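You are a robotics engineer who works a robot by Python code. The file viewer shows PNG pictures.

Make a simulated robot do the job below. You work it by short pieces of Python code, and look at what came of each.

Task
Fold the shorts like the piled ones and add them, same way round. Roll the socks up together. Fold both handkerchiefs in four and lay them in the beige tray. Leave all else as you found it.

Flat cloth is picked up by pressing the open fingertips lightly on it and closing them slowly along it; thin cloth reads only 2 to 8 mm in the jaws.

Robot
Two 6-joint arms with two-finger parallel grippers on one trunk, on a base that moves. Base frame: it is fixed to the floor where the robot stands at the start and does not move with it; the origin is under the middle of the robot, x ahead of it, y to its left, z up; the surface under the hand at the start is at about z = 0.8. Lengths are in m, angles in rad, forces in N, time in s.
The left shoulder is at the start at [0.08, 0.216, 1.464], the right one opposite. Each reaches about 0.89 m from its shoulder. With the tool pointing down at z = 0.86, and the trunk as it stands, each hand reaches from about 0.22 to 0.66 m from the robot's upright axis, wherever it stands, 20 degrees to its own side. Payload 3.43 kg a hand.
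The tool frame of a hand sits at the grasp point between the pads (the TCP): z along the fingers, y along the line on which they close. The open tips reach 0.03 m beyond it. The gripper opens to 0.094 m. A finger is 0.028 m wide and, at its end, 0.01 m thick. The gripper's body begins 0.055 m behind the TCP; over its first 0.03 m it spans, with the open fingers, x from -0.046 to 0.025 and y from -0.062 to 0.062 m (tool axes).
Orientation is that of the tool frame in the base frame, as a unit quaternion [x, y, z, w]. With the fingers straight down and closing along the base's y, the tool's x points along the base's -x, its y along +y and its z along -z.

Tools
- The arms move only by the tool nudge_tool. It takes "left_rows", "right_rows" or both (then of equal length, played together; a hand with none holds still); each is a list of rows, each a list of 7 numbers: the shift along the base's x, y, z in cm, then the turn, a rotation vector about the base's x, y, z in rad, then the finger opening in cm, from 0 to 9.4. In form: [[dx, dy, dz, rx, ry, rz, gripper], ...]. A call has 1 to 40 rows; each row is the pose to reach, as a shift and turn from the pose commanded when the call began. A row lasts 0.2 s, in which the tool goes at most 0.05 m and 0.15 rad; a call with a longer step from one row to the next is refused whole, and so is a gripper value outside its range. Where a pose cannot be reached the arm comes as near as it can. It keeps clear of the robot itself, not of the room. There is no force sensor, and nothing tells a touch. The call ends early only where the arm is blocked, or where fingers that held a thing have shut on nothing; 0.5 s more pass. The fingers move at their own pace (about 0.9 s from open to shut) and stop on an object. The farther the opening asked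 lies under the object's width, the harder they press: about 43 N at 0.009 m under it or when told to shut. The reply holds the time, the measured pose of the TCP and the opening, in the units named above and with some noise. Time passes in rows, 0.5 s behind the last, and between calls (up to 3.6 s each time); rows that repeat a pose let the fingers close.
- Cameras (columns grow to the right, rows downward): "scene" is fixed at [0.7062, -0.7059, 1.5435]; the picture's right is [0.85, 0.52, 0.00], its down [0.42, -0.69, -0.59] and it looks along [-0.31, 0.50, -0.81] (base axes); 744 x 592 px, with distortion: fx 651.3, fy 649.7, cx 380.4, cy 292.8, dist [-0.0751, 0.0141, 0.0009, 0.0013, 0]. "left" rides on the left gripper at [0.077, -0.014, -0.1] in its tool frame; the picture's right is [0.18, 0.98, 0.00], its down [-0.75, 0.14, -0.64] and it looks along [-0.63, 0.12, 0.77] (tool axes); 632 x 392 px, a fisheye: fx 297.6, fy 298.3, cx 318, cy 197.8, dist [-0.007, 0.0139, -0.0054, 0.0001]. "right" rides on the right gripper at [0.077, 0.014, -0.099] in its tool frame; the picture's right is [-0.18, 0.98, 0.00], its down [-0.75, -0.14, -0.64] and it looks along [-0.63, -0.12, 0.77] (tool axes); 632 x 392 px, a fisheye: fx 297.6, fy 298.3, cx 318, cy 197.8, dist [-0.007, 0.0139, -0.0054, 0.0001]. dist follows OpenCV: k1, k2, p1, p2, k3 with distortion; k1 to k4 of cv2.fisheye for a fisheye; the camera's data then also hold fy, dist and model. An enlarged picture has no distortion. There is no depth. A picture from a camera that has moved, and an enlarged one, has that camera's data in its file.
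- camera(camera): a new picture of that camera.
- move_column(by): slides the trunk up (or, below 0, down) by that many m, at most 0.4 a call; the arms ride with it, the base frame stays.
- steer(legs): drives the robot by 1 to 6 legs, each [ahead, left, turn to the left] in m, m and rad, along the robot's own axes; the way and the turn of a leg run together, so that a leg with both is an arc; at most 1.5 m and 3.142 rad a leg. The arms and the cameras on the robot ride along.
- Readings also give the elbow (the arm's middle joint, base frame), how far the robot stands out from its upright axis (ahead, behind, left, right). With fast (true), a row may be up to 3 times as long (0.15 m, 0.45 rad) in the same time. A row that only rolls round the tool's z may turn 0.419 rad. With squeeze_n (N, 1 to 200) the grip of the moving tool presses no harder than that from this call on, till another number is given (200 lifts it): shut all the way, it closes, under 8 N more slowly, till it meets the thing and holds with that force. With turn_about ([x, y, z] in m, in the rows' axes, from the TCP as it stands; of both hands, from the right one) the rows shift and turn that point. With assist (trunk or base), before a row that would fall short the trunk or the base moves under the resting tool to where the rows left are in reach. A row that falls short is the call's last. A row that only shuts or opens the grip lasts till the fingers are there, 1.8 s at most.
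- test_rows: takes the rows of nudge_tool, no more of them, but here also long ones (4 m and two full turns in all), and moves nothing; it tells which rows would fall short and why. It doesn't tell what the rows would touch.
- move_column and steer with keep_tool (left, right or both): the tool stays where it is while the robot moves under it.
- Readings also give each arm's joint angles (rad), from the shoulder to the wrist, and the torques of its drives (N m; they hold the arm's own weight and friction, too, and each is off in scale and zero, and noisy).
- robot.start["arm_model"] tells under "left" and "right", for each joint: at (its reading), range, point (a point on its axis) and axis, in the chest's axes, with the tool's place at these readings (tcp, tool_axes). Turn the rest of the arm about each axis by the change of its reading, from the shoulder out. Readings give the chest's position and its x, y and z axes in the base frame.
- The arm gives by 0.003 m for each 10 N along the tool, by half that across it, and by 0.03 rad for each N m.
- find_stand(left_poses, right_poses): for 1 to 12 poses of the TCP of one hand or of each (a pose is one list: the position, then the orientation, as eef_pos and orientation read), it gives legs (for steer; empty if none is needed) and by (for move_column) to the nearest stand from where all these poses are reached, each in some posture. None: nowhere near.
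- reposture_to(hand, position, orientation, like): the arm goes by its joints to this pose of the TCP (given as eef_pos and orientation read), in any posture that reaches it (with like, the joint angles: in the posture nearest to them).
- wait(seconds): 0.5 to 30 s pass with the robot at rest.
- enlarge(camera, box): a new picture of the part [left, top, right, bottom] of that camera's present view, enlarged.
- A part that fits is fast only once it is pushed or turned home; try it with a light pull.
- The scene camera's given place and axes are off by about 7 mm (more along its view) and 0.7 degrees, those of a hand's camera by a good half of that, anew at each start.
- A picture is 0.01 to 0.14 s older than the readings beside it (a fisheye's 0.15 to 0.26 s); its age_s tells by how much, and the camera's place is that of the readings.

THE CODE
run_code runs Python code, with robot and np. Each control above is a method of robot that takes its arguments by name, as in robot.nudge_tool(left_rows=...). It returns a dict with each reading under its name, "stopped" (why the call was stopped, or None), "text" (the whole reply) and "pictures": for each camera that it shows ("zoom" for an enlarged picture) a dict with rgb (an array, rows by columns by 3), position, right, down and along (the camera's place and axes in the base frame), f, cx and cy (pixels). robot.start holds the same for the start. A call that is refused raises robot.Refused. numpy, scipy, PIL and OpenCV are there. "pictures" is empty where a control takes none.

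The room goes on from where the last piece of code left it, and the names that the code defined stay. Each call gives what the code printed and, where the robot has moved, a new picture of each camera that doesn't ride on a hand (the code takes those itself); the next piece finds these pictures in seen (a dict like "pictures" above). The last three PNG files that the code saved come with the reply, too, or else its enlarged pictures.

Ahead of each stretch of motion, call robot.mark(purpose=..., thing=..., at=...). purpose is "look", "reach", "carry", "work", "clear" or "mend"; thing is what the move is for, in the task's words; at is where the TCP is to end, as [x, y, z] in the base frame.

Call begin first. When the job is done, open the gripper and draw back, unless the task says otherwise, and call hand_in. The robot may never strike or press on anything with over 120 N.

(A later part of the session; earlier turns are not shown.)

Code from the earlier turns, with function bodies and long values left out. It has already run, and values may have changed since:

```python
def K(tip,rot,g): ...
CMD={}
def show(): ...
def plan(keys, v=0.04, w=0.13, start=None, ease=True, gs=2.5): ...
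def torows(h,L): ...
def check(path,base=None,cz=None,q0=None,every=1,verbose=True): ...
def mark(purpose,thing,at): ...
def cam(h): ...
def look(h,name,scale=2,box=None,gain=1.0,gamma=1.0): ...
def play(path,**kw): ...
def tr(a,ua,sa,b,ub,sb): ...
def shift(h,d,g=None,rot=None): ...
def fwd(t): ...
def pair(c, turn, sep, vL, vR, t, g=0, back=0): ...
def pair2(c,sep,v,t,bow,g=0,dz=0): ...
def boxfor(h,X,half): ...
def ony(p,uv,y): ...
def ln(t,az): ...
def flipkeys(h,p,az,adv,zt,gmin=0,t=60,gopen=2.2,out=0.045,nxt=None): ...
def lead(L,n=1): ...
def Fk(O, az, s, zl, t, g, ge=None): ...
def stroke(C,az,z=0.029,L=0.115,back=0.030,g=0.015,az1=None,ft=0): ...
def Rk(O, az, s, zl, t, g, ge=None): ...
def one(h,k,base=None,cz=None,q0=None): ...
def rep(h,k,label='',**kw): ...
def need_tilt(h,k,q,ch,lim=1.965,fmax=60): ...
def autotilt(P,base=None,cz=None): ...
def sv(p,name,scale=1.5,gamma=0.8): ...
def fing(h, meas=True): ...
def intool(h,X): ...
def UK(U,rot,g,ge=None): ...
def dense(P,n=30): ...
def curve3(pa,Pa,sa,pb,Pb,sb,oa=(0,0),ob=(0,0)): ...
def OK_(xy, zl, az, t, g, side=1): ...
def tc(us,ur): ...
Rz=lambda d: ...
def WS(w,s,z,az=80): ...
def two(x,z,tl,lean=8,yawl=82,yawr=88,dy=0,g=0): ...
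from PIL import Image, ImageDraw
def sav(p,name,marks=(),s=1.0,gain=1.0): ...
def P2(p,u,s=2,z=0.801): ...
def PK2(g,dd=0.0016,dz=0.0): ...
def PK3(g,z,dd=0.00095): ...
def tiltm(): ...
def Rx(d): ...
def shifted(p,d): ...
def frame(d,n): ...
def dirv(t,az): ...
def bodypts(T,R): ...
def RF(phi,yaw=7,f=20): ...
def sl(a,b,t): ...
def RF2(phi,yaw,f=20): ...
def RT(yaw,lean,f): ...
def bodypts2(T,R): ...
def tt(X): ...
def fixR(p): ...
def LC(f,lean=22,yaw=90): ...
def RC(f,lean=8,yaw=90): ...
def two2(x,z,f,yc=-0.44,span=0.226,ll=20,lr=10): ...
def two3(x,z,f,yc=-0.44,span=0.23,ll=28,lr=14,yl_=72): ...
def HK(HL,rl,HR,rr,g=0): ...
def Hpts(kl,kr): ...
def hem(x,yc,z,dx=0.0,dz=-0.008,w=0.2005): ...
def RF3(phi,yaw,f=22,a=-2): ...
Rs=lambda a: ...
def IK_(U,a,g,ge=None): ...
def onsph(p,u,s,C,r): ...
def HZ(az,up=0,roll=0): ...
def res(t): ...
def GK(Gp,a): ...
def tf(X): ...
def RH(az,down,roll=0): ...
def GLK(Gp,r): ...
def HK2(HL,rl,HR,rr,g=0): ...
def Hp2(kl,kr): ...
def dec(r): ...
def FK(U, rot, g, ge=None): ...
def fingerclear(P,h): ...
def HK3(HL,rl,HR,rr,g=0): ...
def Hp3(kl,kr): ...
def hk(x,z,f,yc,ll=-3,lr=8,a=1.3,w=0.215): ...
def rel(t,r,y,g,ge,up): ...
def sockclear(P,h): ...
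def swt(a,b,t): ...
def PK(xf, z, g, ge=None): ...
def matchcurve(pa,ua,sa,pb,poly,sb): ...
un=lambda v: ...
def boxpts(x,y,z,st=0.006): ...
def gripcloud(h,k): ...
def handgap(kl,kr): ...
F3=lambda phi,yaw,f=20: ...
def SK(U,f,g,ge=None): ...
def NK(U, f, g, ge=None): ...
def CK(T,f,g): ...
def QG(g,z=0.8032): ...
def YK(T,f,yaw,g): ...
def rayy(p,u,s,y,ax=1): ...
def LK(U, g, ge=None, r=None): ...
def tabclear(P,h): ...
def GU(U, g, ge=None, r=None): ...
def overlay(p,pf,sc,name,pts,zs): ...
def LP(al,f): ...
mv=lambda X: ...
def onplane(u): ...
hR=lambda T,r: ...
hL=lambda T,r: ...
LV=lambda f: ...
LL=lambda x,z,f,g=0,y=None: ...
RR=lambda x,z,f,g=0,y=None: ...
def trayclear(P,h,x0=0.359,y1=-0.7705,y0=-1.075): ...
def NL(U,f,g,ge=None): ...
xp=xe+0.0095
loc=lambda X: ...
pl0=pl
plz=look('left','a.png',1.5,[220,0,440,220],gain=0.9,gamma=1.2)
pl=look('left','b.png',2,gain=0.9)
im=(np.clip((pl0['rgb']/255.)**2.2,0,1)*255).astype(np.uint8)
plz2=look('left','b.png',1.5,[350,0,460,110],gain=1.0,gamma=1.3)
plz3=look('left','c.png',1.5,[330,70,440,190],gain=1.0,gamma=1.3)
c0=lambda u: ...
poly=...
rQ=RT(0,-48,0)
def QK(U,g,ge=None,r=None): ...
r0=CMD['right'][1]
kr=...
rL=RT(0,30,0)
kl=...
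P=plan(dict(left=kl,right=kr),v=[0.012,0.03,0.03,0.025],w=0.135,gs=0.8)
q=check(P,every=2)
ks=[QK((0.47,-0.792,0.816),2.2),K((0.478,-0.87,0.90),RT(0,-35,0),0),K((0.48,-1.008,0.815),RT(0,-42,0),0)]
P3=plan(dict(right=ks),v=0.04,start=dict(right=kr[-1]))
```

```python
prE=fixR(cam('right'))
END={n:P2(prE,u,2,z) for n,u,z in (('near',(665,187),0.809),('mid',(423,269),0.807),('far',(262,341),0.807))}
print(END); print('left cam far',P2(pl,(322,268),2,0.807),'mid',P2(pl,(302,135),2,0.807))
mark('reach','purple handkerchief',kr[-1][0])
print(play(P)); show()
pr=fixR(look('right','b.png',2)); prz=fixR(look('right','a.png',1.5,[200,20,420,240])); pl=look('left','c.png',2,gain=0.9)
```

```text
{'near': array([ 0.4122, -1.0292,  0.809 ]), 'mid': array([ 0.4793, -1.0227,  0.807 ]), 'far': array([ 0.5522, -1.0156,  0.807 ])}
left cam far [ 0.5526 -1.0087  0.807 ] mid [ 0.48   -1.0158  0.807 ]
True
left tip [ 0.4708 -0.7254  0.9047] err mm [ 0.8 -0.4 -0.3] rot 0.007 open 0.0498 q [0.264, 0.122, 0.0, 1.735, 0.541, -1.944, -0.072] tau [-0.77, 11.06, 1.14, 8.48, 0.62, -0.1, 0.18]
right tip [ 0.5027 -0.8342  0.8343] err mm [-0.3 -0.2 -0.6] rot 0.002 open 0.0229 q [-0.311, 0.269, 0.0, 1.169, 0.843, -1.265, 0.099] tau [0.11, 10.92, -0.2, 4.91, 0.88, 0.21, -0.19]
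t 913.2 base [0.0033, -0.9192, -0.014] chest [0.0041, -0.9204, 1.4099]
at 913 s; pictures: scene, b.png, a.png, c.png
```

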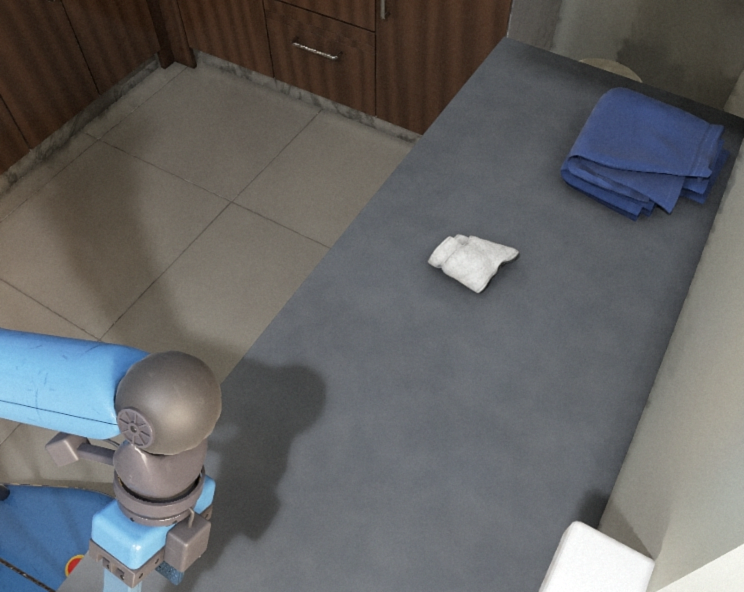

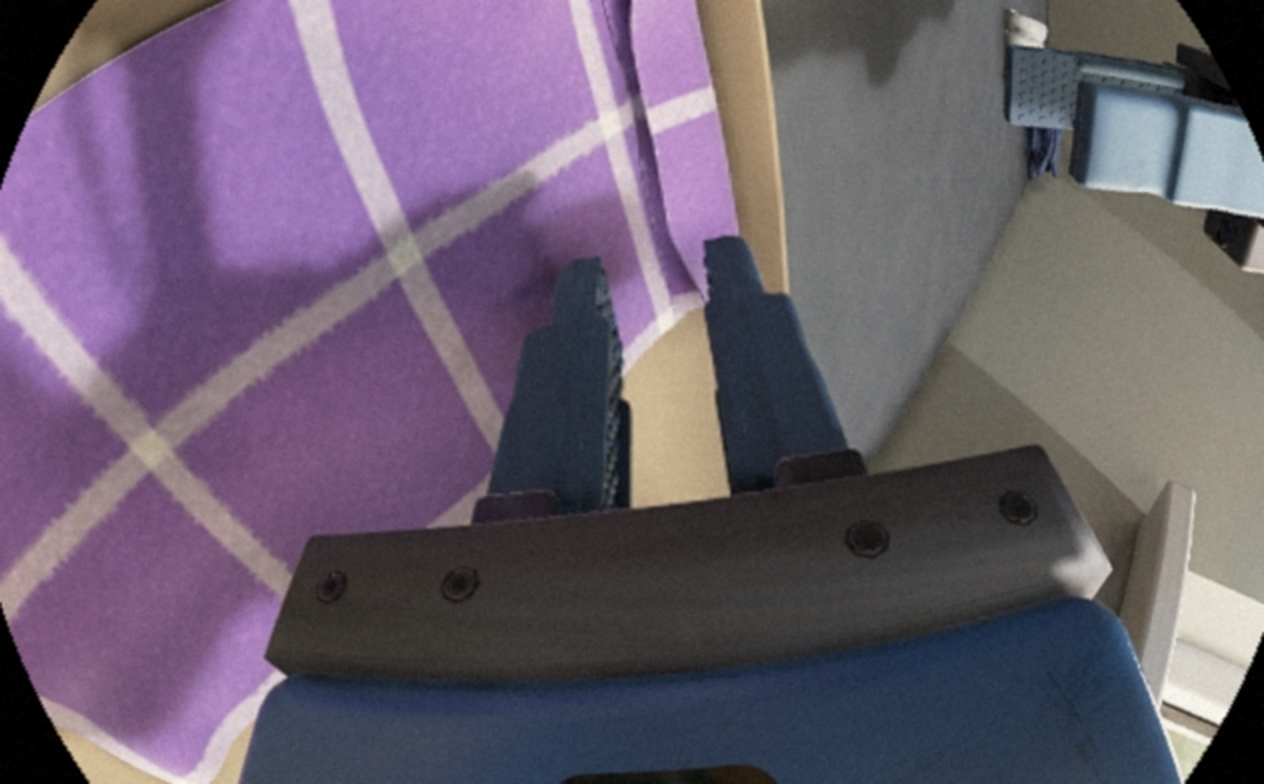

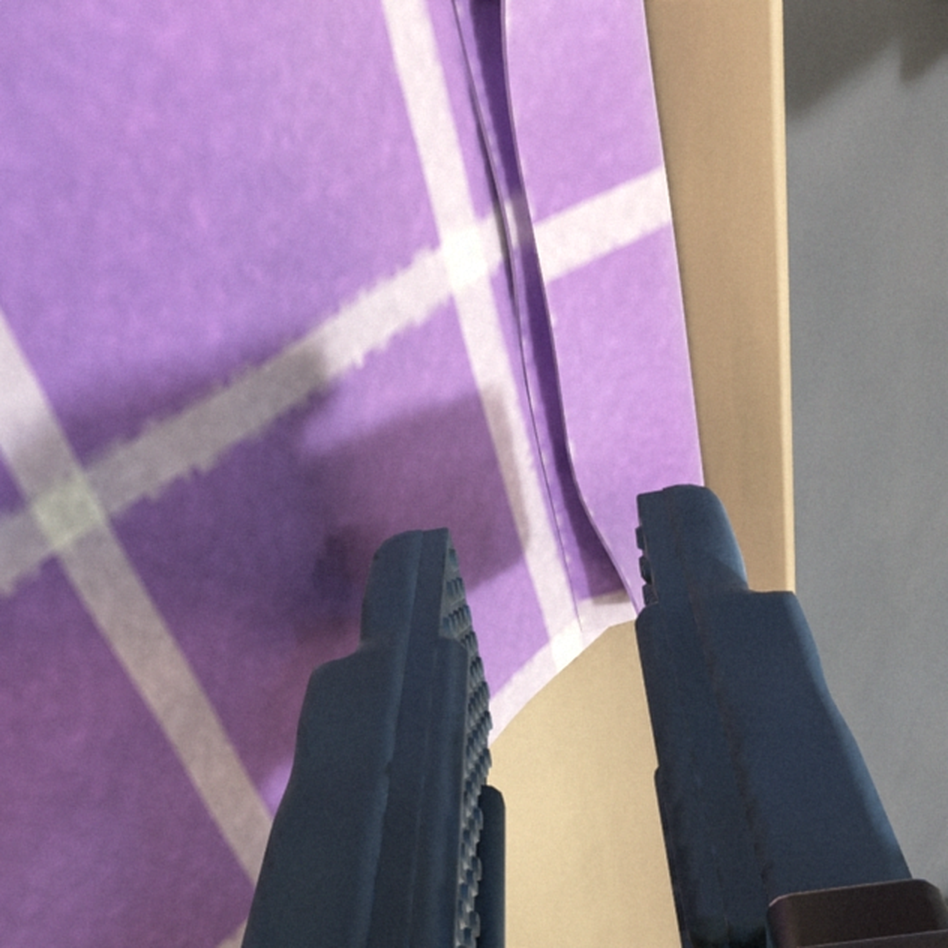

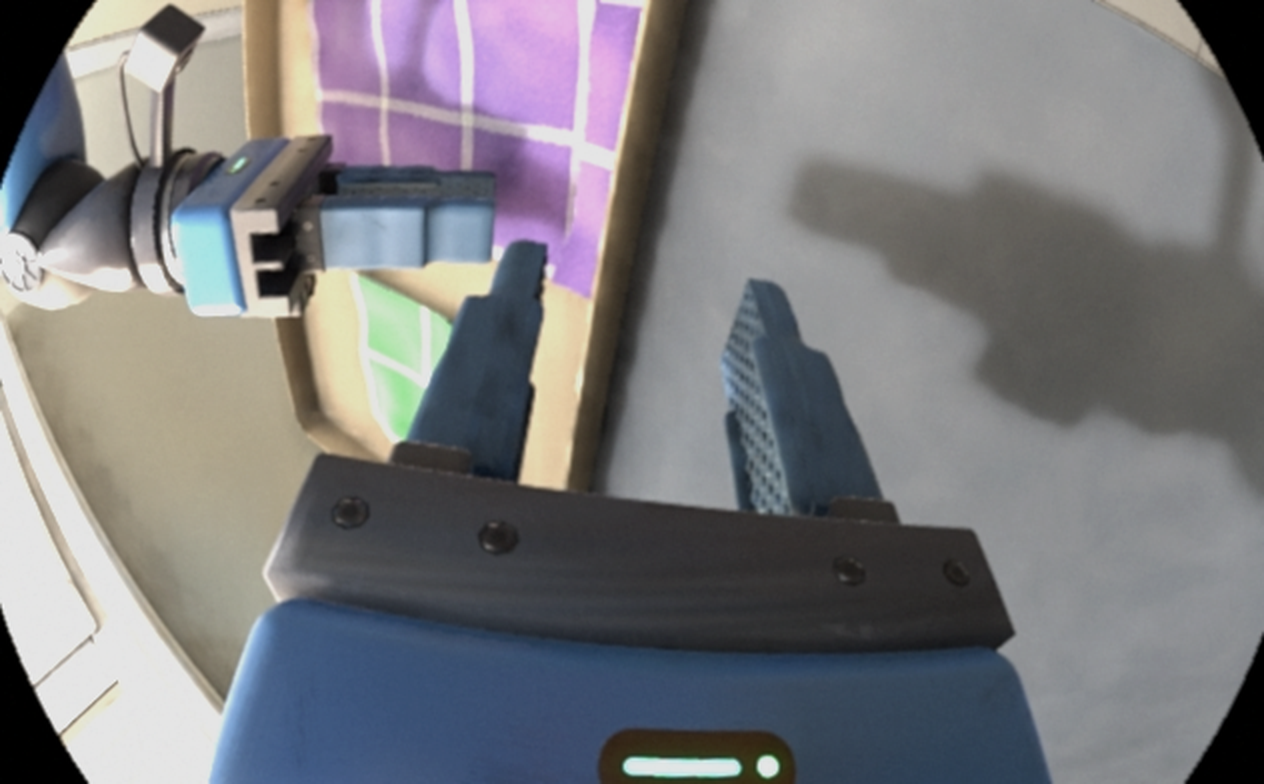

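```python
prz1=fixR(look('right','a.png',1.5,[270,0,380,100],gamma=0.9)); prz2=fixR(look('right','b.png',1.5,[295,80,385,175],gamma=0.9))
print(prz1['position'])
```

```text
[ 0.4261 -0.9257  0.9279]
at 913 s; pictures: a.png, b.png
```

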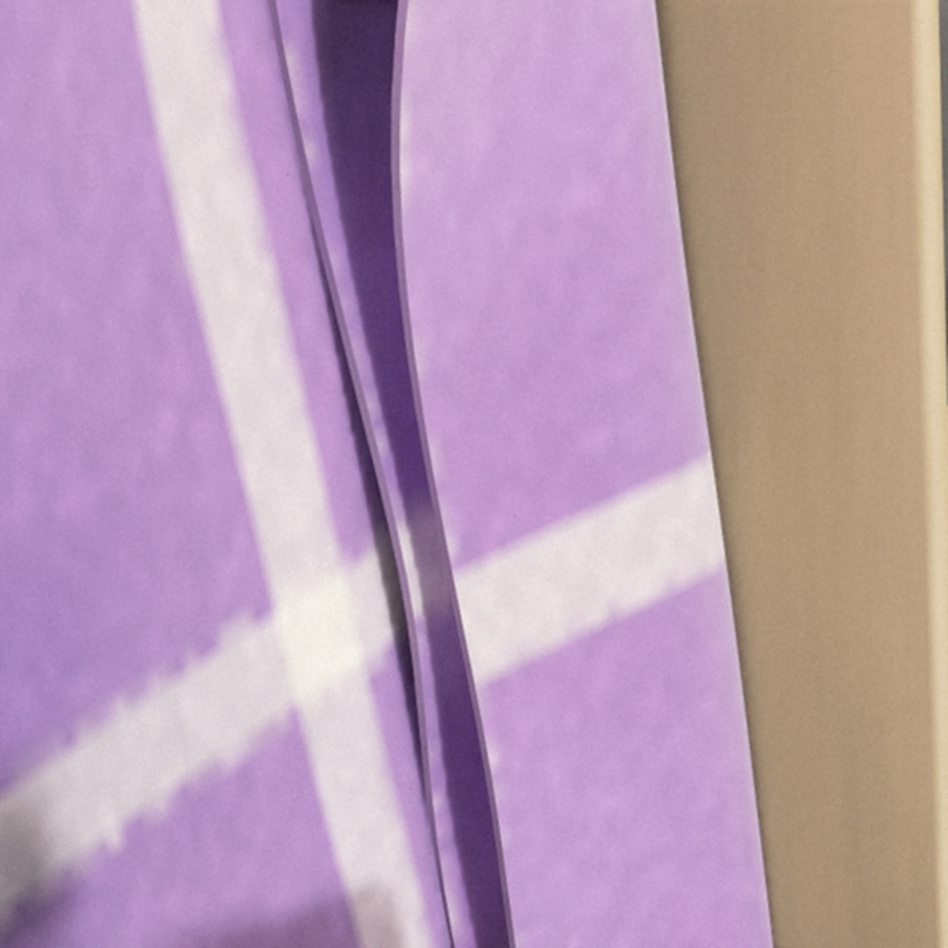

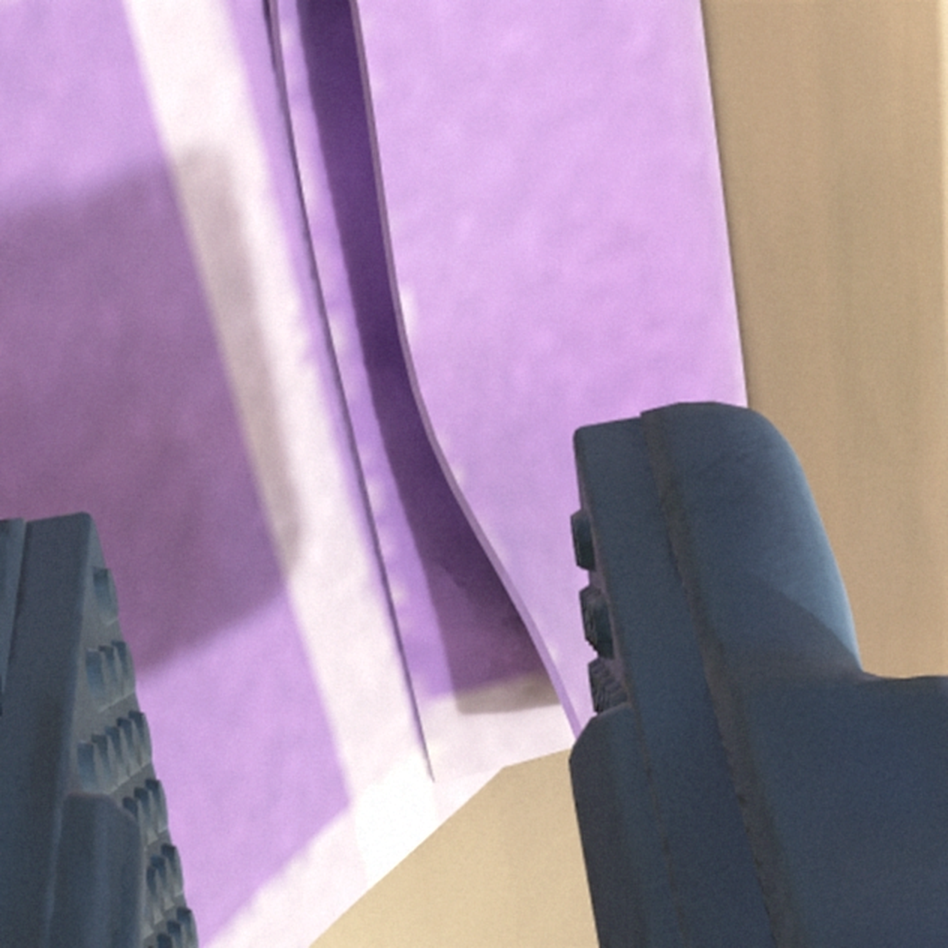

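```python
print('cross base',tr(prz1,(322,632),1.5,plz3,(304,282),1.5))
print('outer stripe',tr(prz1,(462,628),1.5,plz3,(351,340),1.5))
print('fold stripe', [np.round(rayy(prz1,(717,512),1.5,y),4) for y in (-0.781,-0.785,-0.79)])
print('centre cross',tr(prz,(68,514),1.5,plz,(278,445),1.5))
for p,us in ((prz1,[(272,0),(305,180),(345,350),(385,490),(400,570),(416,680),(430,810),(452,940)]),(prz2,[(275,30),(300,200),(340,400),(380,560),(410,690),(433,778)])):
    for u in us: print('inner',u,[np.round(rayy(p,u,1.5,y),4).tolist() for y in (-0.8075,-0.806)])
for u in [(400,0),(397,200),(420,430),(460,620),(510,930)]: print('outer',u,np.round(rayy(prz1,u,1.5,-0.806),4))
# base stripe's +y border
for u in [(215,0),(258,240),(305,430),(345,570),(385,740),(425,920)]: print('base stripe edge',u,[np.round(P2(prz1,u,1.5,z),4).tolist() for z in (0.806,0.808)])
for u in [(322,245),(290,380),(262,480),(235,590),(205,720),(178,850)]: print('L stripe edge',u,np.round(P2(plz2,u,1.5,0.807),4))
for u in [(400,0),(350,245),(320,350),(300,480),(270,620),(240,740)]: print('L stripe edge',u,np.round(P2(plz3,u,1.5,0.807),4))
print('rim',[np.round(rayy(prz1,u,1.5,-0.7785),4) for u in ((925,20),(945,400))])
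```

```text
cross base (array([ 0.4651, -0.8122,  0.8084]), np.float64(0.0005))
outer stripe (array([ 0.4666, -0.8059,  0.8164]), np.float64(0.0005))
fold stripe [array([ 0.4653, -0.781 ,  0.8212]), array([ 0.4642, -0.785 ,  0.8241]), array([ 0.4629, -0.79  ,  0.8278])]
centre cross (array([ 0.4725, -0.8801,  0.8045]), np.float64(0.0002))
inner (272, 0) [[0.4288, -0.8075, 0.81], [0.4289, -0.806, 0.8085]]
inner (305, 180) [[0.4382, -0.8075, 0.81], [0.4384, -0.806, 0.8085]]
inner (345, 350) [[0.448, -0.8075, 0.8109], [0.4482, -0.806, 0.8094]]
inner (385, 490) [[0.4566, -0.8075, 0.8124], [0.457, -0.806, 0.811]]
inner (400, 570) [[0.4618, -0.8075, 0.8125], [0.4623, -0.806, 0.8111]]
inner (416, 680) [[0.4694, -0.8075, 0.8122], [0.4699, -0.806, 0.8108]]
inner (430, 810) [[0.479, -0.8075, 0.8113], [0.4797, -0.806, 0.8099]]
inner (452, 940) [[0.4894, -0.8075, 0.8113], [0.4902, -0.806, 0.8098]]
inner (275, 30) [[0.4779, -0.8075, 0.8114], [0.4785, -0.806, 0.81]]
inner (300, 200) [[0.4882, -0.8075, 0.811], [0.489, -0.806, 0.8096]]
inner (340, 400) [[0.5014, -0.8075, 0.8115], [0.5023, -0.806, 0.81]]
inner (380, 560) [[0.5127, -0.8075, 0.8126], [0.5138, -0.806, 0.8111]]
inner (410, 690) [[0.5226, -0.8075, 0.8133], [0.5238, -0.806, 0.8118]]
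inner (433, 778) [[0.5296, -0.8075, 0.8141], [0.5309, -0.806, 0.8126]]
outer (400, 0) [ 0.4302 -0.806   0.8193]
outer (397, 200) [ 0.4401 -0.806   0.8165]
outer (420, 430) [ 0.4533 -0.806   0.8153]
outer (460, 620) [ 0.4655 -0.806   0.8162]
outer (510, 930) [ 0.4886 -0.806   0.8163]
base stripe edge (215, 0) [[0.4282, -0.8086, 0.806], [0.4282, -0.8105, 0.808]]
base stripe edge (258, 240) [[0.441, -0.8089, 0.806], [0.4408, -0.8108, 0.808]]
base stripe edge (305, 430) [[0.4526, -0.8079, 0.806], [0.4522, -0.8098, 0.808]]
base stripe edge (345, 570) [[0.4622, -0.8065, 0.806], [0.4616, -0.8085, 0.808]]
base stripe edge (385, 740) [[0.4747, -0.8057, 0.806], [0.4739, -0.8076, 0.808]]
base stripe edge (425, 920) [[0.4894, -0.8049, 0.806], [0.4884, -0.8069, 0.808]]
L stripe edge (322, 245) [ 0.4031 -0.8128  0.807 ]
L stripe edge (290, 380) [ 0.4145 -0.812   0.807 ]
L stripe edge (262, 480) [ 0.4236 -0.8118  0.807 ]
L stripe edge (235, 590) [ 0.4342 -0.8112  0.807 ]
L stripe edge (205, 720) [ 0.4478 -0.8103  0.807 ]
L stripe edge (178, 850) [ 0.4626 -0.8088  0.807 ]
L stripe edge (400, 0) [ 0.4392 -0.8112  0.807 ]
L stripe edge (350, 245) [ 0.4615 -0.809   0.807 ]
L stripe edge (320, 350) [ 0.4723 -0.8087  0.807 ]
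L stripe edge (300, 480) [ 0.4862 -0.8067  0.807 ]
L stripe edge (270, 620) [ 0.5027 -0.8053  0.807 ]
L stripe edge (240, 740) [ 0.5184 -0.8043  0.807 ]
rim [array([ 0.4375, -0.7785,  0.8387]), array([ 0.4589, -0.7785,  0.8396])]
at 913 s; pictures: none, as the robot has not moved
```

```python
xq=0.463
RQ=lambda L: RT(0,-L,0)
def QL(y,z,L,g,ge=None,x=None): return QK((xq if x is None else x,y,z),g,ge,RQ(L))
kr=[QL(-0.832,0.826,38,4.0,x=0.485),QL(-0.818,0.820,25,5.5,x=0.467),QL(-0.8125,0.8115,22,5.7)]
kl=[K((0.470,-0.695,0.903),RT(0,34,0),5.0),K((0.470,-0.665,0.90),RT(0,40,0),5.0),K((0.470,-0.655,0.898),RT(0,42,0),5.0)]
P=plan(dict(left=kl,right=kr),v=[0.018,0.018,0.005],w=0.11,gs=0.9); print(len(P['left'])); q=check(P,every=2)
gaps=[round(handgap(a,b),3) for a,b in zip(P['left'],P['right'])]; tc=trayclear(P,'right',y1=-0.774); print(gaps,tc)
if min(gaps)>0.025 and min(tc)>2:
    mark('reach','purple handkerchief',kr[-1][0])
    print(play(P)); show()
    pr=fixR(look('right','b.png',2)); prz=fixR(look('right','a.png',1.5,[215,60,355,200],gamma=0.85)); pl=look('left','c.png',2,gain=0.9)
```

```text
7
 0 | l [ 0.30  0.13  1.71  0.57 -1.95 -0.10] e0.000 wall0.293 sill0.24 tab0.148 | r [-0.34  0.26  1.23  0.77 -1.28  0.17] e0.000 wall0.266 sill0.22 tab0.058 | gap 0.091
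 2 | l [ 0.42  0.18  1.61  0.64 -1.98 -0.20] e0.000 wall0.293 sill0.24 tab0.137 | r [-0.49  0.26  1.32  0.51 -1.33  0.42] e0.000 wall0.287 sill0.24 tab0.079 | gap 0.087
 4 | l [ 0.49  0.21  1.52  0.69 -2.00 -0.27] e0.000 wall0.293 sill0.24 tab0.128 | r [-0.59  0.30  1.29  0.35 -1.36  0.55] e0.000 wall0.298 sill0.25 tab0.083 | gap 0.083
 6 | l [ 0.51  0.22  1.49  0.71 -2.00 -0.29] e0.000 wall0.293 sill0.24 tab0.124 | r [-0.61  0.31  1.26  0.32 -1.36  0.57] e0.000 wall0.300 sill0.25 tab0.079 | gap 0.081
[0.086, 0.085, 0.084, 0.081, 0.08, 0.079, 0.078] [15.9, 16.3, 14.7, 9.1, 9.6, 6.3, 4.4]
True
left tip [ 0.4711 -0.6549  0.8976] err mm [ 1.1  0.1 -0.4] rot 0.005 open 0.0498 q [0.513, 0.223, 0.0, 1.489, 0.703, -2.004, -0.293] tau [-1.53, 11.84, 1.14, 8.32, 0.7, -0.16, 0.2]
right tip [ 0.4627 -0.786   0.8219] err mm [-0.3  0.  -0.2] rot 0.006 open 0.0569 q [-0.618, 0.307, 0.0, 1.265, 0.323, -1.354, 0.567] tau [0.27, 11.91, -0.13, 5.08, 0.49, 0.45, -0.19]
t 915.2 base [0.0033, -0.9191, -0.014] chest [0.0042, -0.9201, 1.4099]
at 915 s; pictures: scene, b.png, a.png, c.png
```

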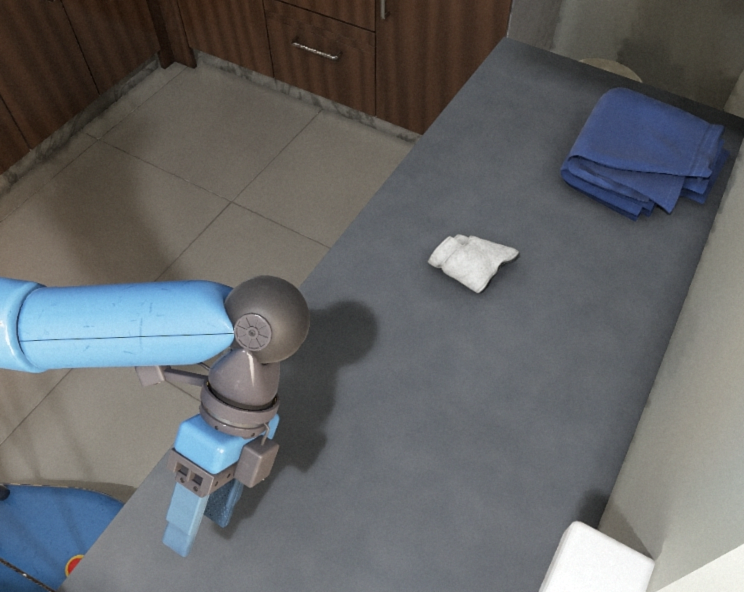

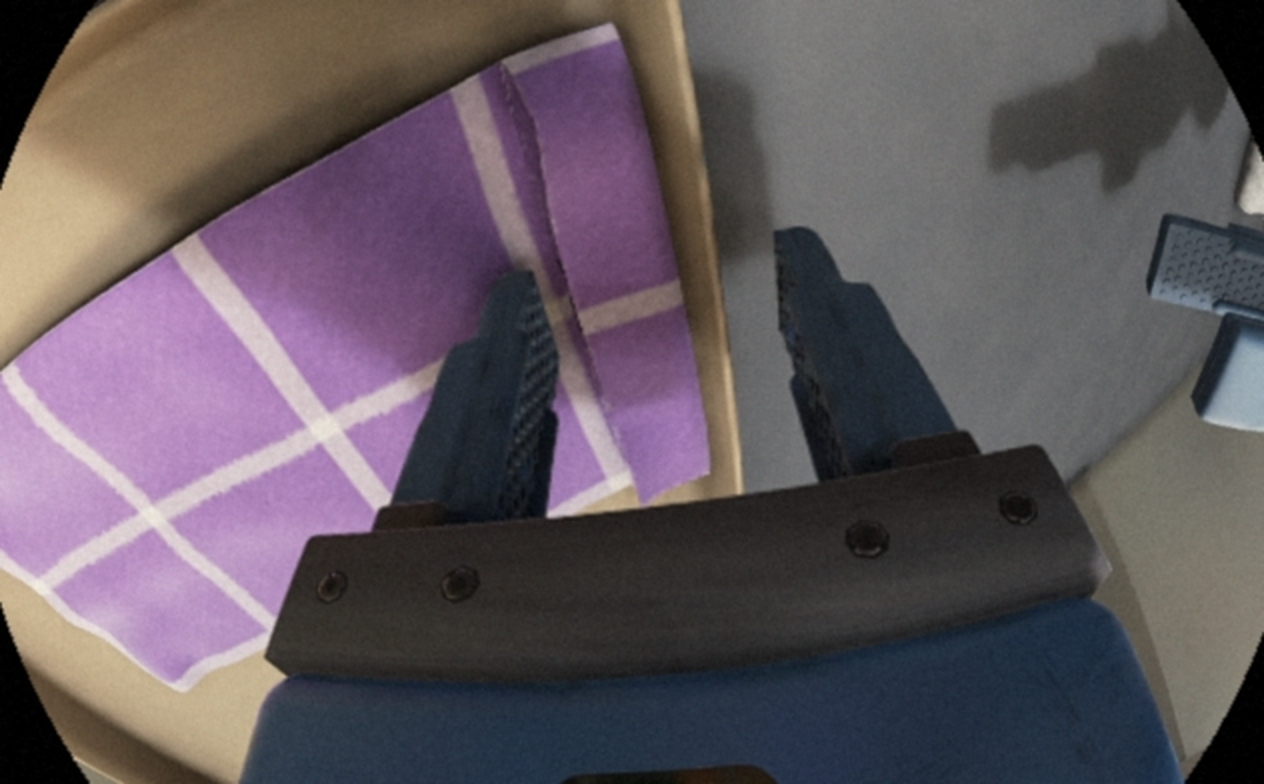

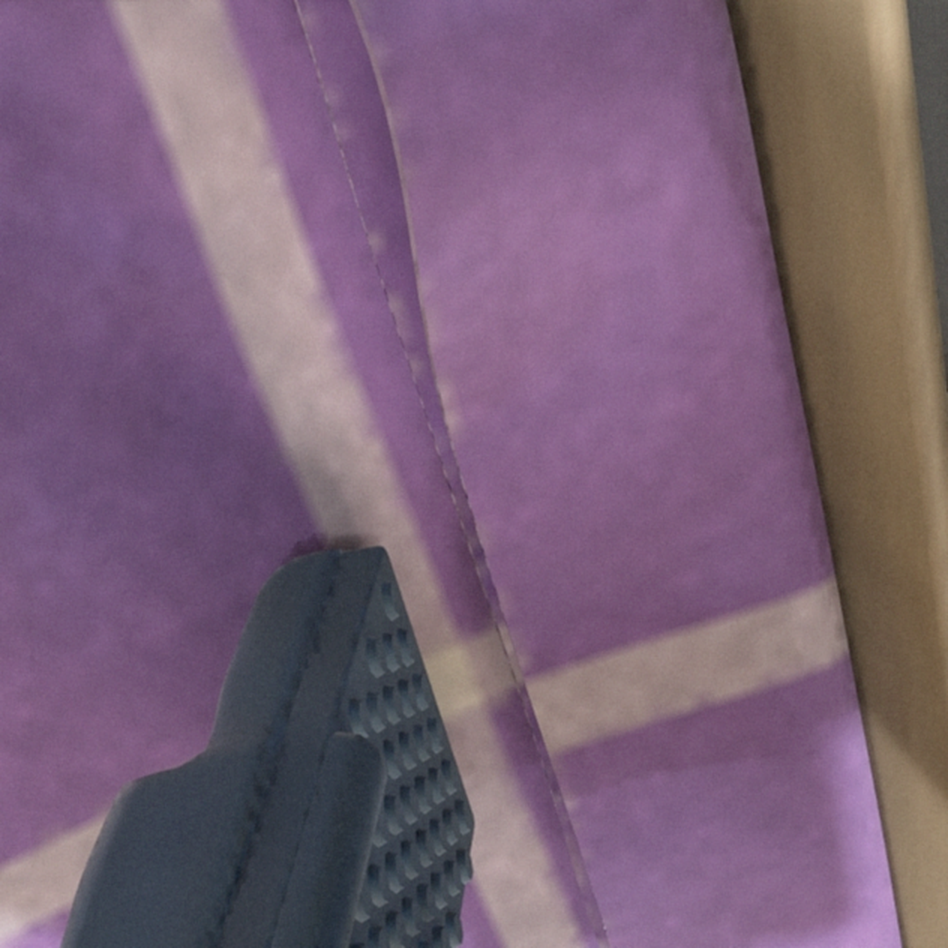

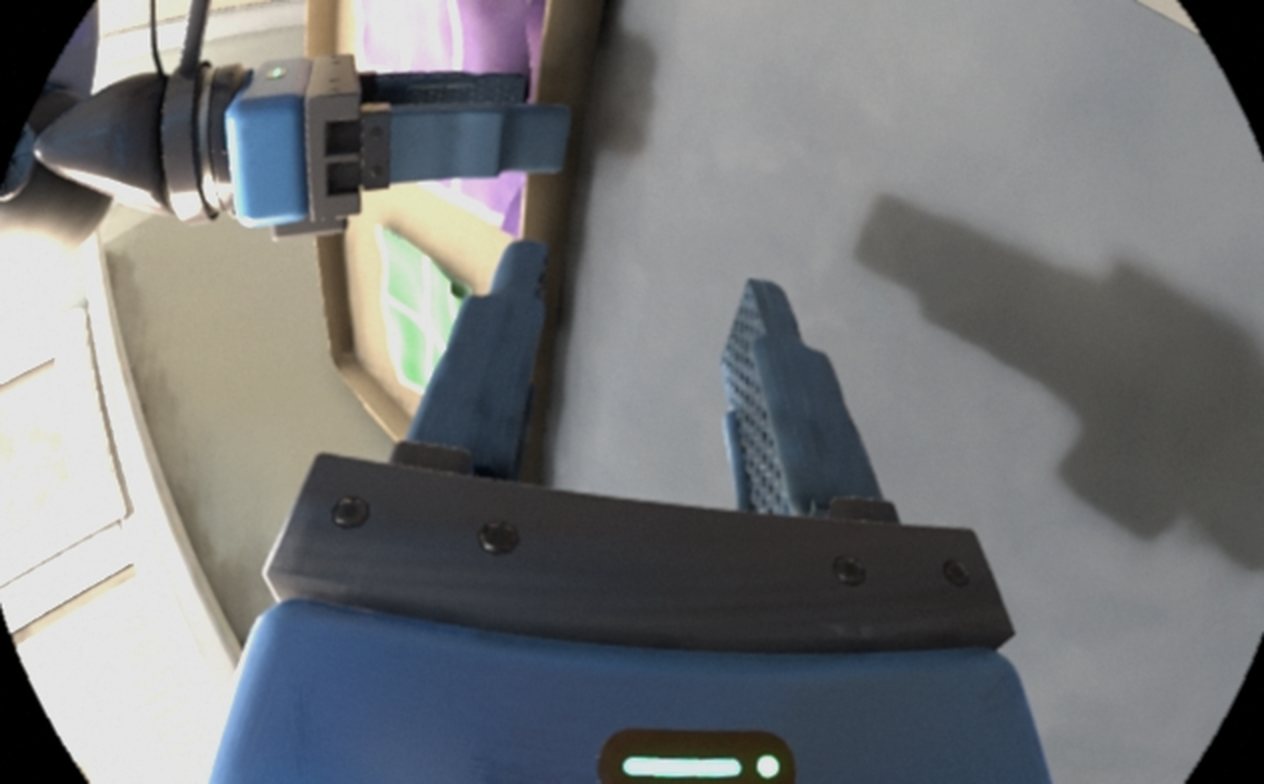

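```python
polyI=[(272,0),(305,180),(345,350),(385,490),(400,570),(416,680),(430,810),(452,940)]
for u in [(340,140),(385,290),(430,425),(470,545),(500,630),(540,740),(580,870)]:
    print(u,matchcurve(prz,u,1.5,prz1,polyI,1.5)[:2])
print('outer stripe',tr(prz,(538,715),1.5,prz1,(462,628),1.5))
print('cross corner',tr(prz,(462,638),1.5,prz1,(345,570),1.5))
print('U near/far as seen',P2(prz,(383,548),1.5,0.8115),P2(prz,(474,822),1.5,0.8115))
print('rim',matchcurve(prz,(925,170),1.5,prz1,[(935,0),(946,400),(950,600)],1.5), 'fold', tr(prz,(840,620),1.5,prz1,(717,512),1.5))
```

```text
(340, 140) (array([ 0.4249, -0.8043,  0.8045]), 0.0044)
(385, 290) (array([ 0.4304, -0.8063,  0.8087]), 0.0)
(430, 425) (array([ 0.4415, -0.8059,  0.8087]), 0.0001)
(470, 545) (array([ 0.4518, -0.8057,  0.8097]), 0.0001)
(500, 630) (array([ 0.4597, -0.8054,  0.8104]), 0.0)
(540, 740) (array([ 0.4721, -0.8046,  0.8093]), 0.0001)
(580, 870) (array([ 0.4884, -0.8041,  0.8079]), 0.0)
outer stripe (array([ 0.4662, -0.8051,  0.8152]), np.float64(0.0002))
cross corner (array([ 0.4613, -0.8082,  0.8074]), np.float64(0.0004))
U near/far as seen [ 0.4486 -0.8128  0.8115] [ 0.4763 -0.8128  0.8115]
rim (array([ 0.4323, -0.7698,  0.8313]), 0.0055, array([935.,   0.])) fold (array([ 0.466 , -0.7779,  0.8187]), np.float64(0.0002))
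at 915 s; pictures: none, as the robot has not moved
```

```python
rows=[QL(-0.8095,0.8100,22,5.7),QL(-0.8075,0.8072,22,5.7),QL(-0.8066,0.8052,22,5.7),QL(-0.8055,0.8050,22.5,5.7),QL(-0.8035,0.8055,23.5,5.7),QL(-0.8015,0.8064,25,5.7)]
mark('reach','purple handkerchief',rows[-1][0])
print(play(dict(right=rows))); show()
prz=fixR(look('right','a.png',1.5,[215,60,355,200],gamma=0.8)); prz2=fixR(look('right','b.png',1.5,[245,115,305,185],gamma=0.7,gain=1.1))
```

```text
True
left tip [ 0.4705 -0.6552  0.8979] err mm [ 0.5 -0.2 -0.1] rot 0.005 open 0.0498 q [0.513, 0.223, 0.0, 1.491, 0.702, -2.004, -0.291] tau [-0.83, 12.59, 1.0, 8.11, 0.79, -0.22, 0.14]
right tip [ 0.4637 -0.776   0.8214] err mm [ 0.7 -0.3  2.9] rot 0.012 open 0.0565 q [-0.621, 0.318, 0.0, 1.239, 0.356, -1.316, 0.557] tau [0.22, 10.02, -0.17, 2.83, 0.39, 0.69, -0.19]
t 916.8 base [0.0033, -0.9191, -0.014] chest [0.0035, -0.9205, 1.4099]
at 917 s; pictures: scene, a.png, b.png
```

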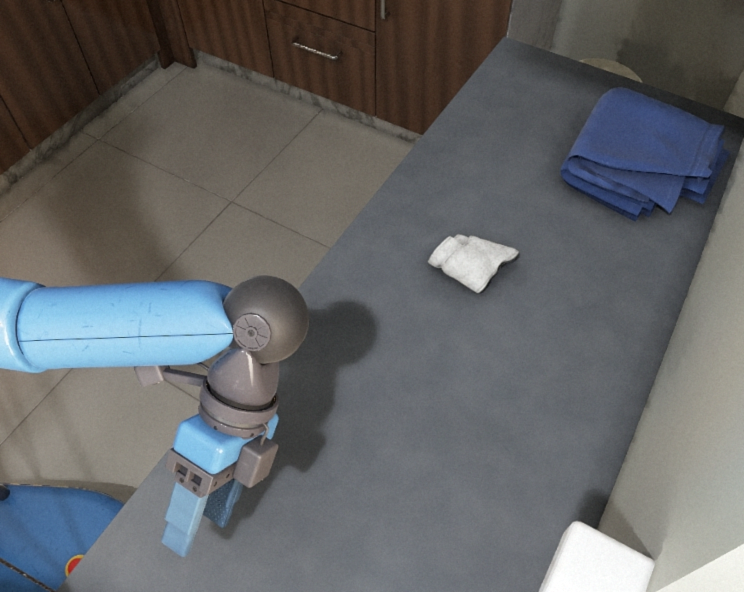

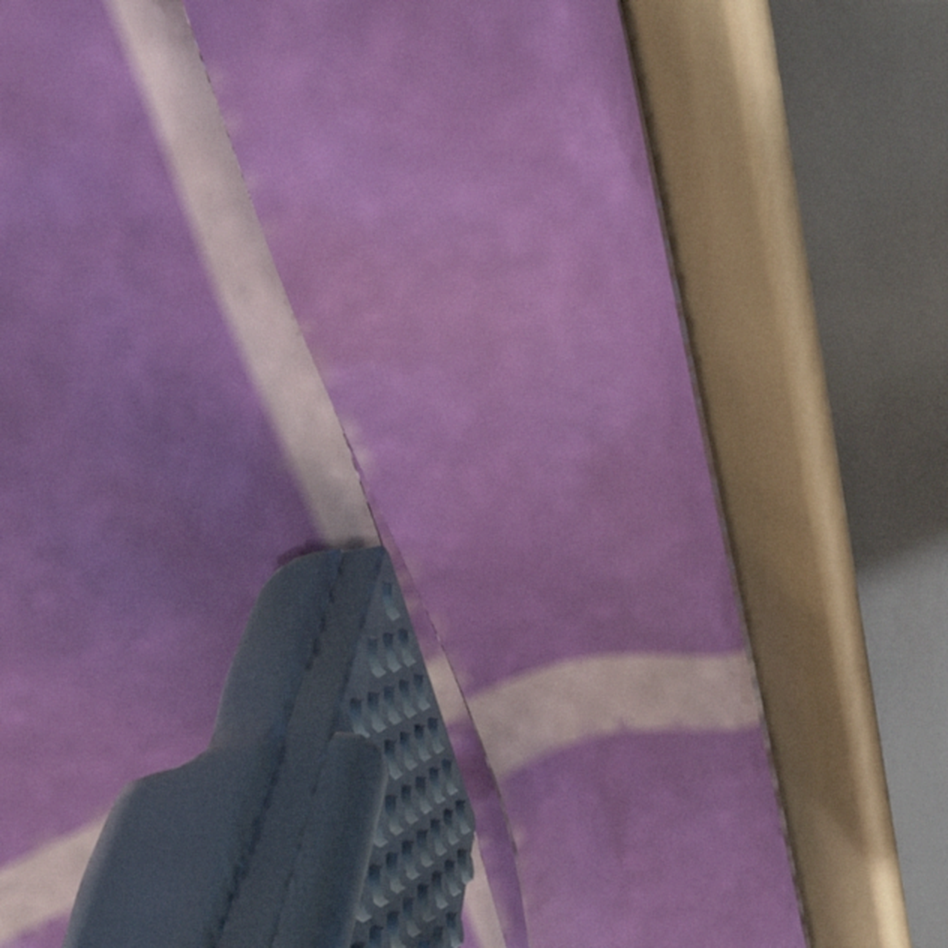

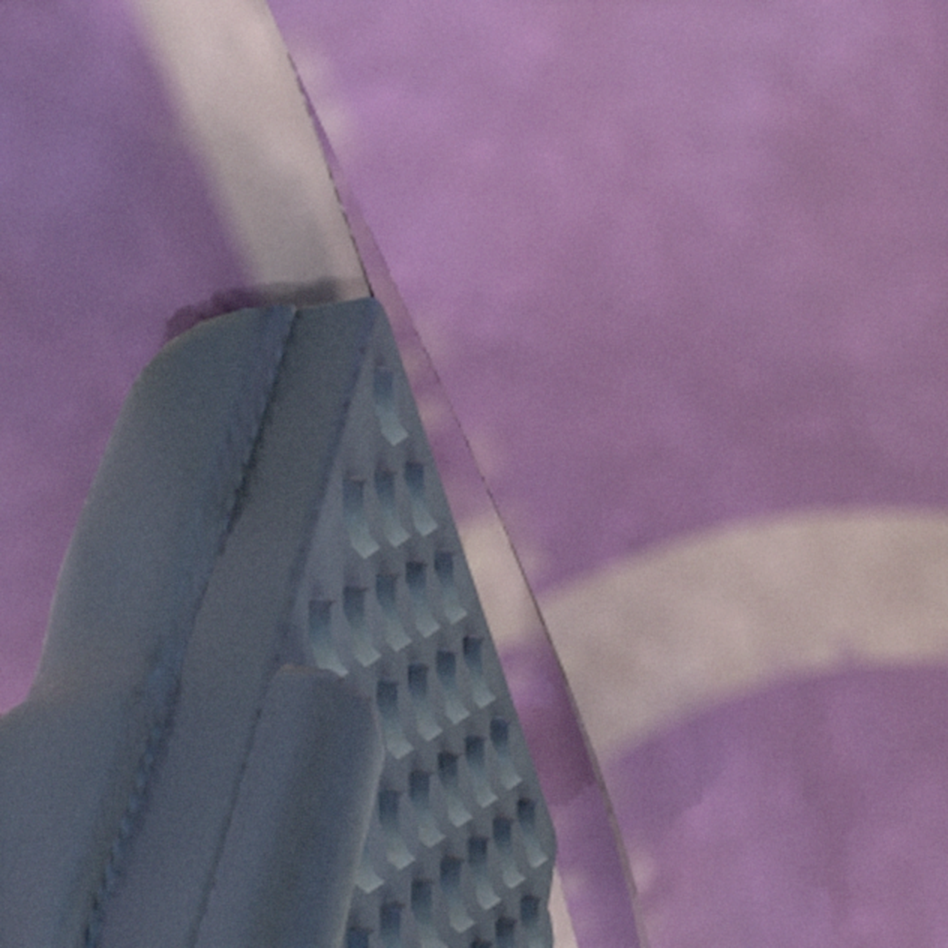

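```python
rows=[QL(-0.8035,0.8085,24,5.7),QL(-0.8055,0.8108,20,5.7),QL(-0.8075,0.8108,13,5.7),QL(-0.8085,0.8095,6,5.7),QL(-0.8085,0.8075,2,5.7)]
P=dict(right=rows); q=check(P,every=2); print(trayclear(P,'right',y1=-0.774),[round(handgap(CMD['left'],k),3) for k in rows])
mark('mend','purple handkerchief',rows[-1][0])
print(play(P)); show()
prz=fixR(look('right','a.png',1.5,[215,60,355,200],gamma=0.8)); prz2=fixR(look('right','b.png',1.5,[245,115,305,185],gamma=0.7,gain=1.1)); pr=fixR(look('right','c.png',2))
```

```text
0 | r [-0.62  0.32  1.24  0.35 -1.32  0.55] e0.000 wall0.300 sill0.25 tab0.074 | gap 0.078
 2 | r [-0.68  0.39  1.16  0.18 -1.41  0.65] e0.000 wall0.300 sill0.25 tab0.085 | gap 0.059
 4 | r [-0.75  0.49  0.99  0.03 -1.46  0.73] e0.000 wall0.300 sill0.25 tab0.085 | gap 0.037
[1.0, 4.0, 5.3, 5.4, 4.1] [0.073, 0.067, 0.056, 0.046, 0.039]
True
left tip [ 0.4708 -0.6552  0.8975] err mm [ 0.8 -0.2 -0.5] rot 0.005 open 0.0498 q [0.513, 0.222, 0.0, 1.491, 0.702, -2.004, -0.291] tau [-0.95, 12.32, 1.06, 8.18, 0.76, -0.24, 0.15]
right tip [ 0.4629 -0.7798  0.8077] err mm [-0.1  0.3 -0.8] rot 0.004 open 0.0569 q [-0.756, 0.492, 0.0, 0.99, 0.028, -1.454, 0.738] tau [0.16, 14.76, -0.21, 4.42, 0.05, 0.25, -0.16]
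t 919.0 base [0.0033, -0.9191, -0.014] chest [0.0042, -0.9201, 1.4099]
at 919 s; pictures: scene, a.png, b.png, c.png
```

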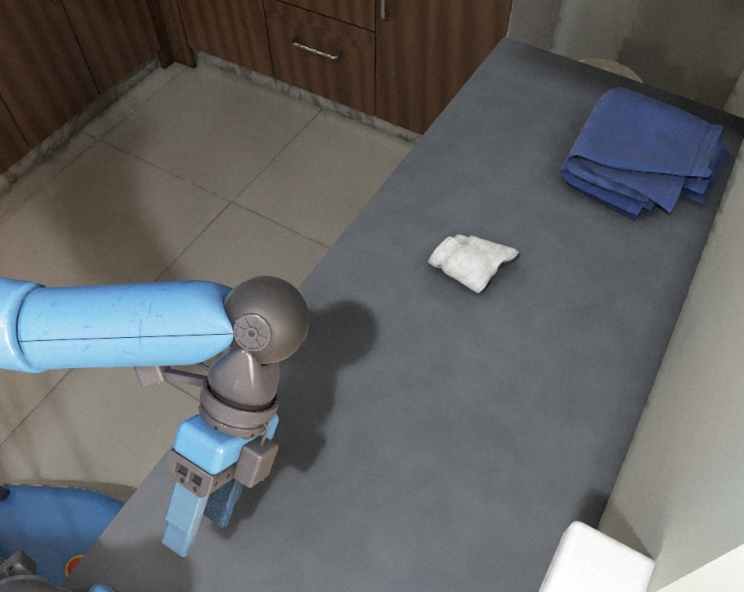

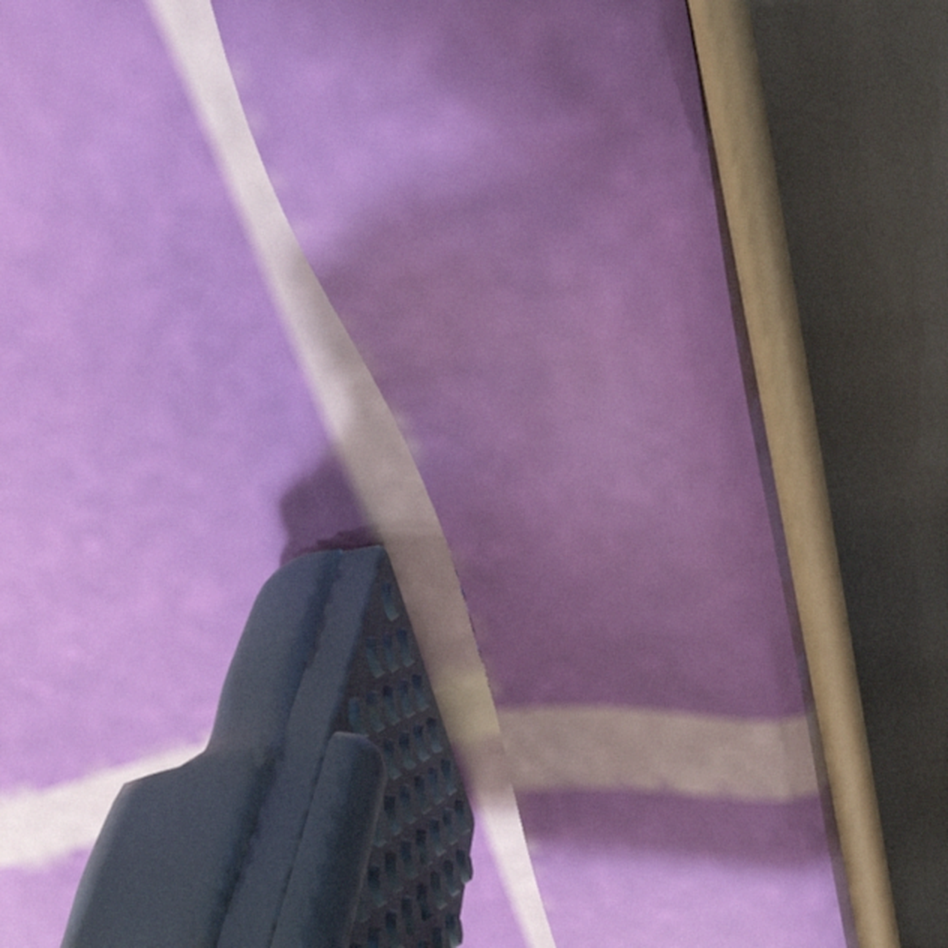

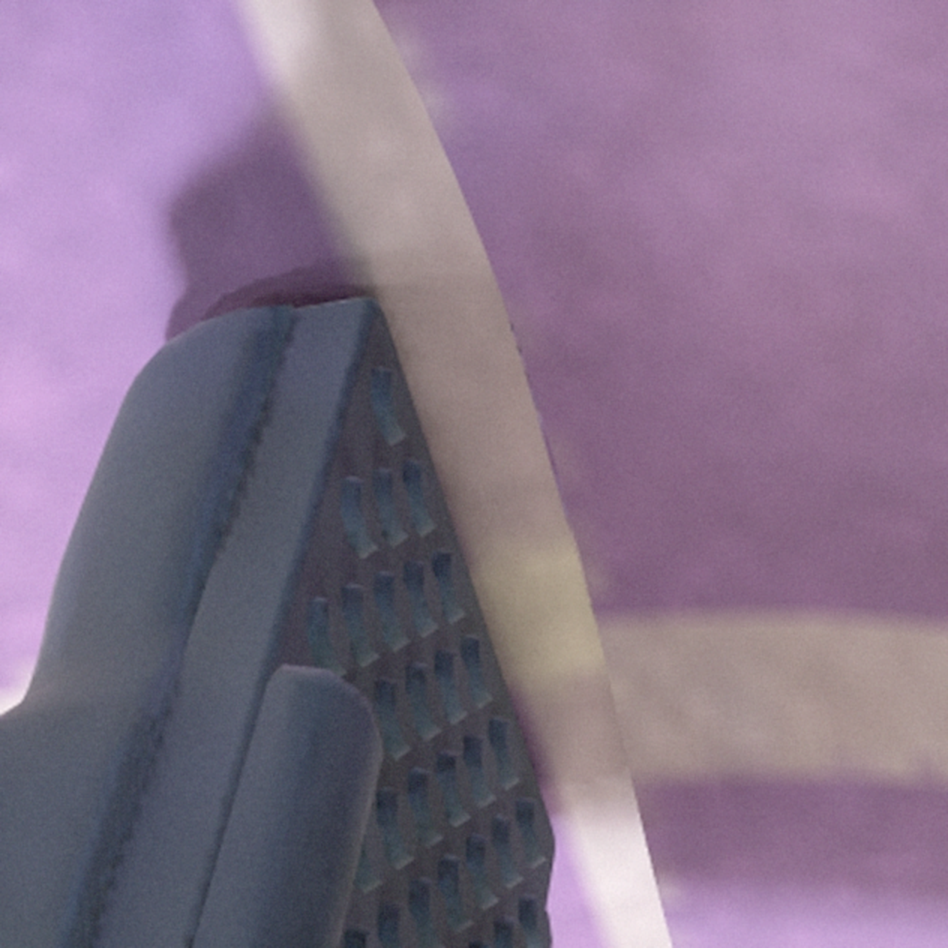

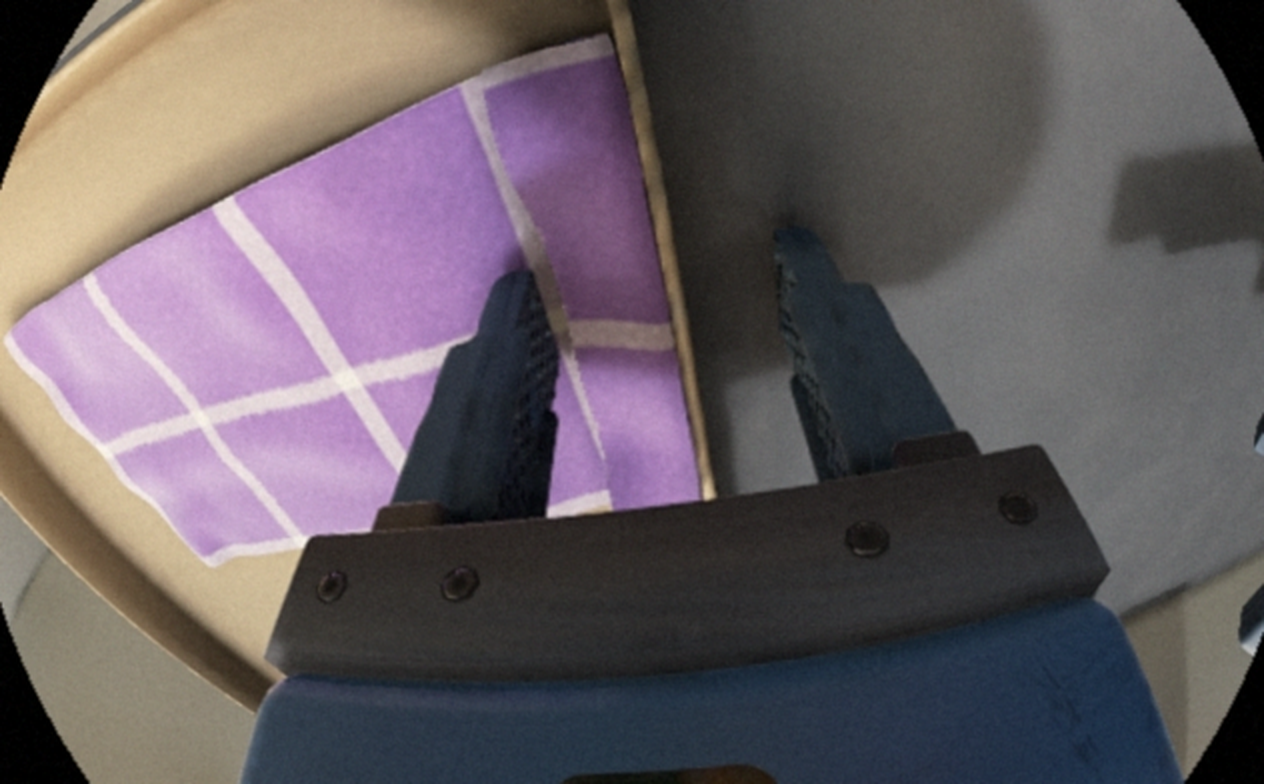

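```python
rows=[QL(-0.8070,0.8064,2,5.7),QL(-0.8040,0.8062,2,5.7),QL(-0.8010,0.8064,3,5.7),QL(-0.7988,0.8074,6,5.7),QL(-0.7974,0.8092,11,5.7),QL(-0.7965,0.8112,16,5.7)]
P=dict(right=rows); print(trayclear(P,'right',y1=-0.774),[round(handgap(CMD['left'],k),3) for k in rows])
mark('reach','purple handkerchief',rows[-1][0])
print(play(P)); show()
prz=fixR(look('right','a.png',1.5,[215,60,355,200],gamma=0.8)); prz2=fixR(look('right','b.png',1.5,[245,115,305,195],gamma=0.7,gain=1.1)); pr=fixR(look('right','c.png',2))
```

```text
[3.0, 2.8, 2.8, 3.3, 4.1, 5.2] [0.038, 0.035, 0.034, 0.037, 0.044, 0.05]
True
left tip [ 0.4708 -0.6555  0.8976] err mm [ 0.8 -0.5 -0.4] rot 0.005 open 0.0498 q [0.513, 0.222, 0.0, 1.491, 0.702, -2.004, -0.291] tau [-0.94, 12.36, 1.11, 8.07, 0.71, -0.21, 0.13]
right tip [ 0.4631 -0.7686  0.8186] err mm [ 0.1  0.5 -0.5] rot 0.003 open 0.0569 q [-0.688, 0.391, 0.0, 1.155, 0.223, -1.377, 0.649] tau [0.1, 13.42, -0.08, 4.98, 0.4, 0.53, -0.17]
t 920.5 base [0.0033, -0.9192, -0.014] chest [0.0042, -0.9206, 1.4099]
at 920 s; pictures: scene, a.png, b.png, c.png
```

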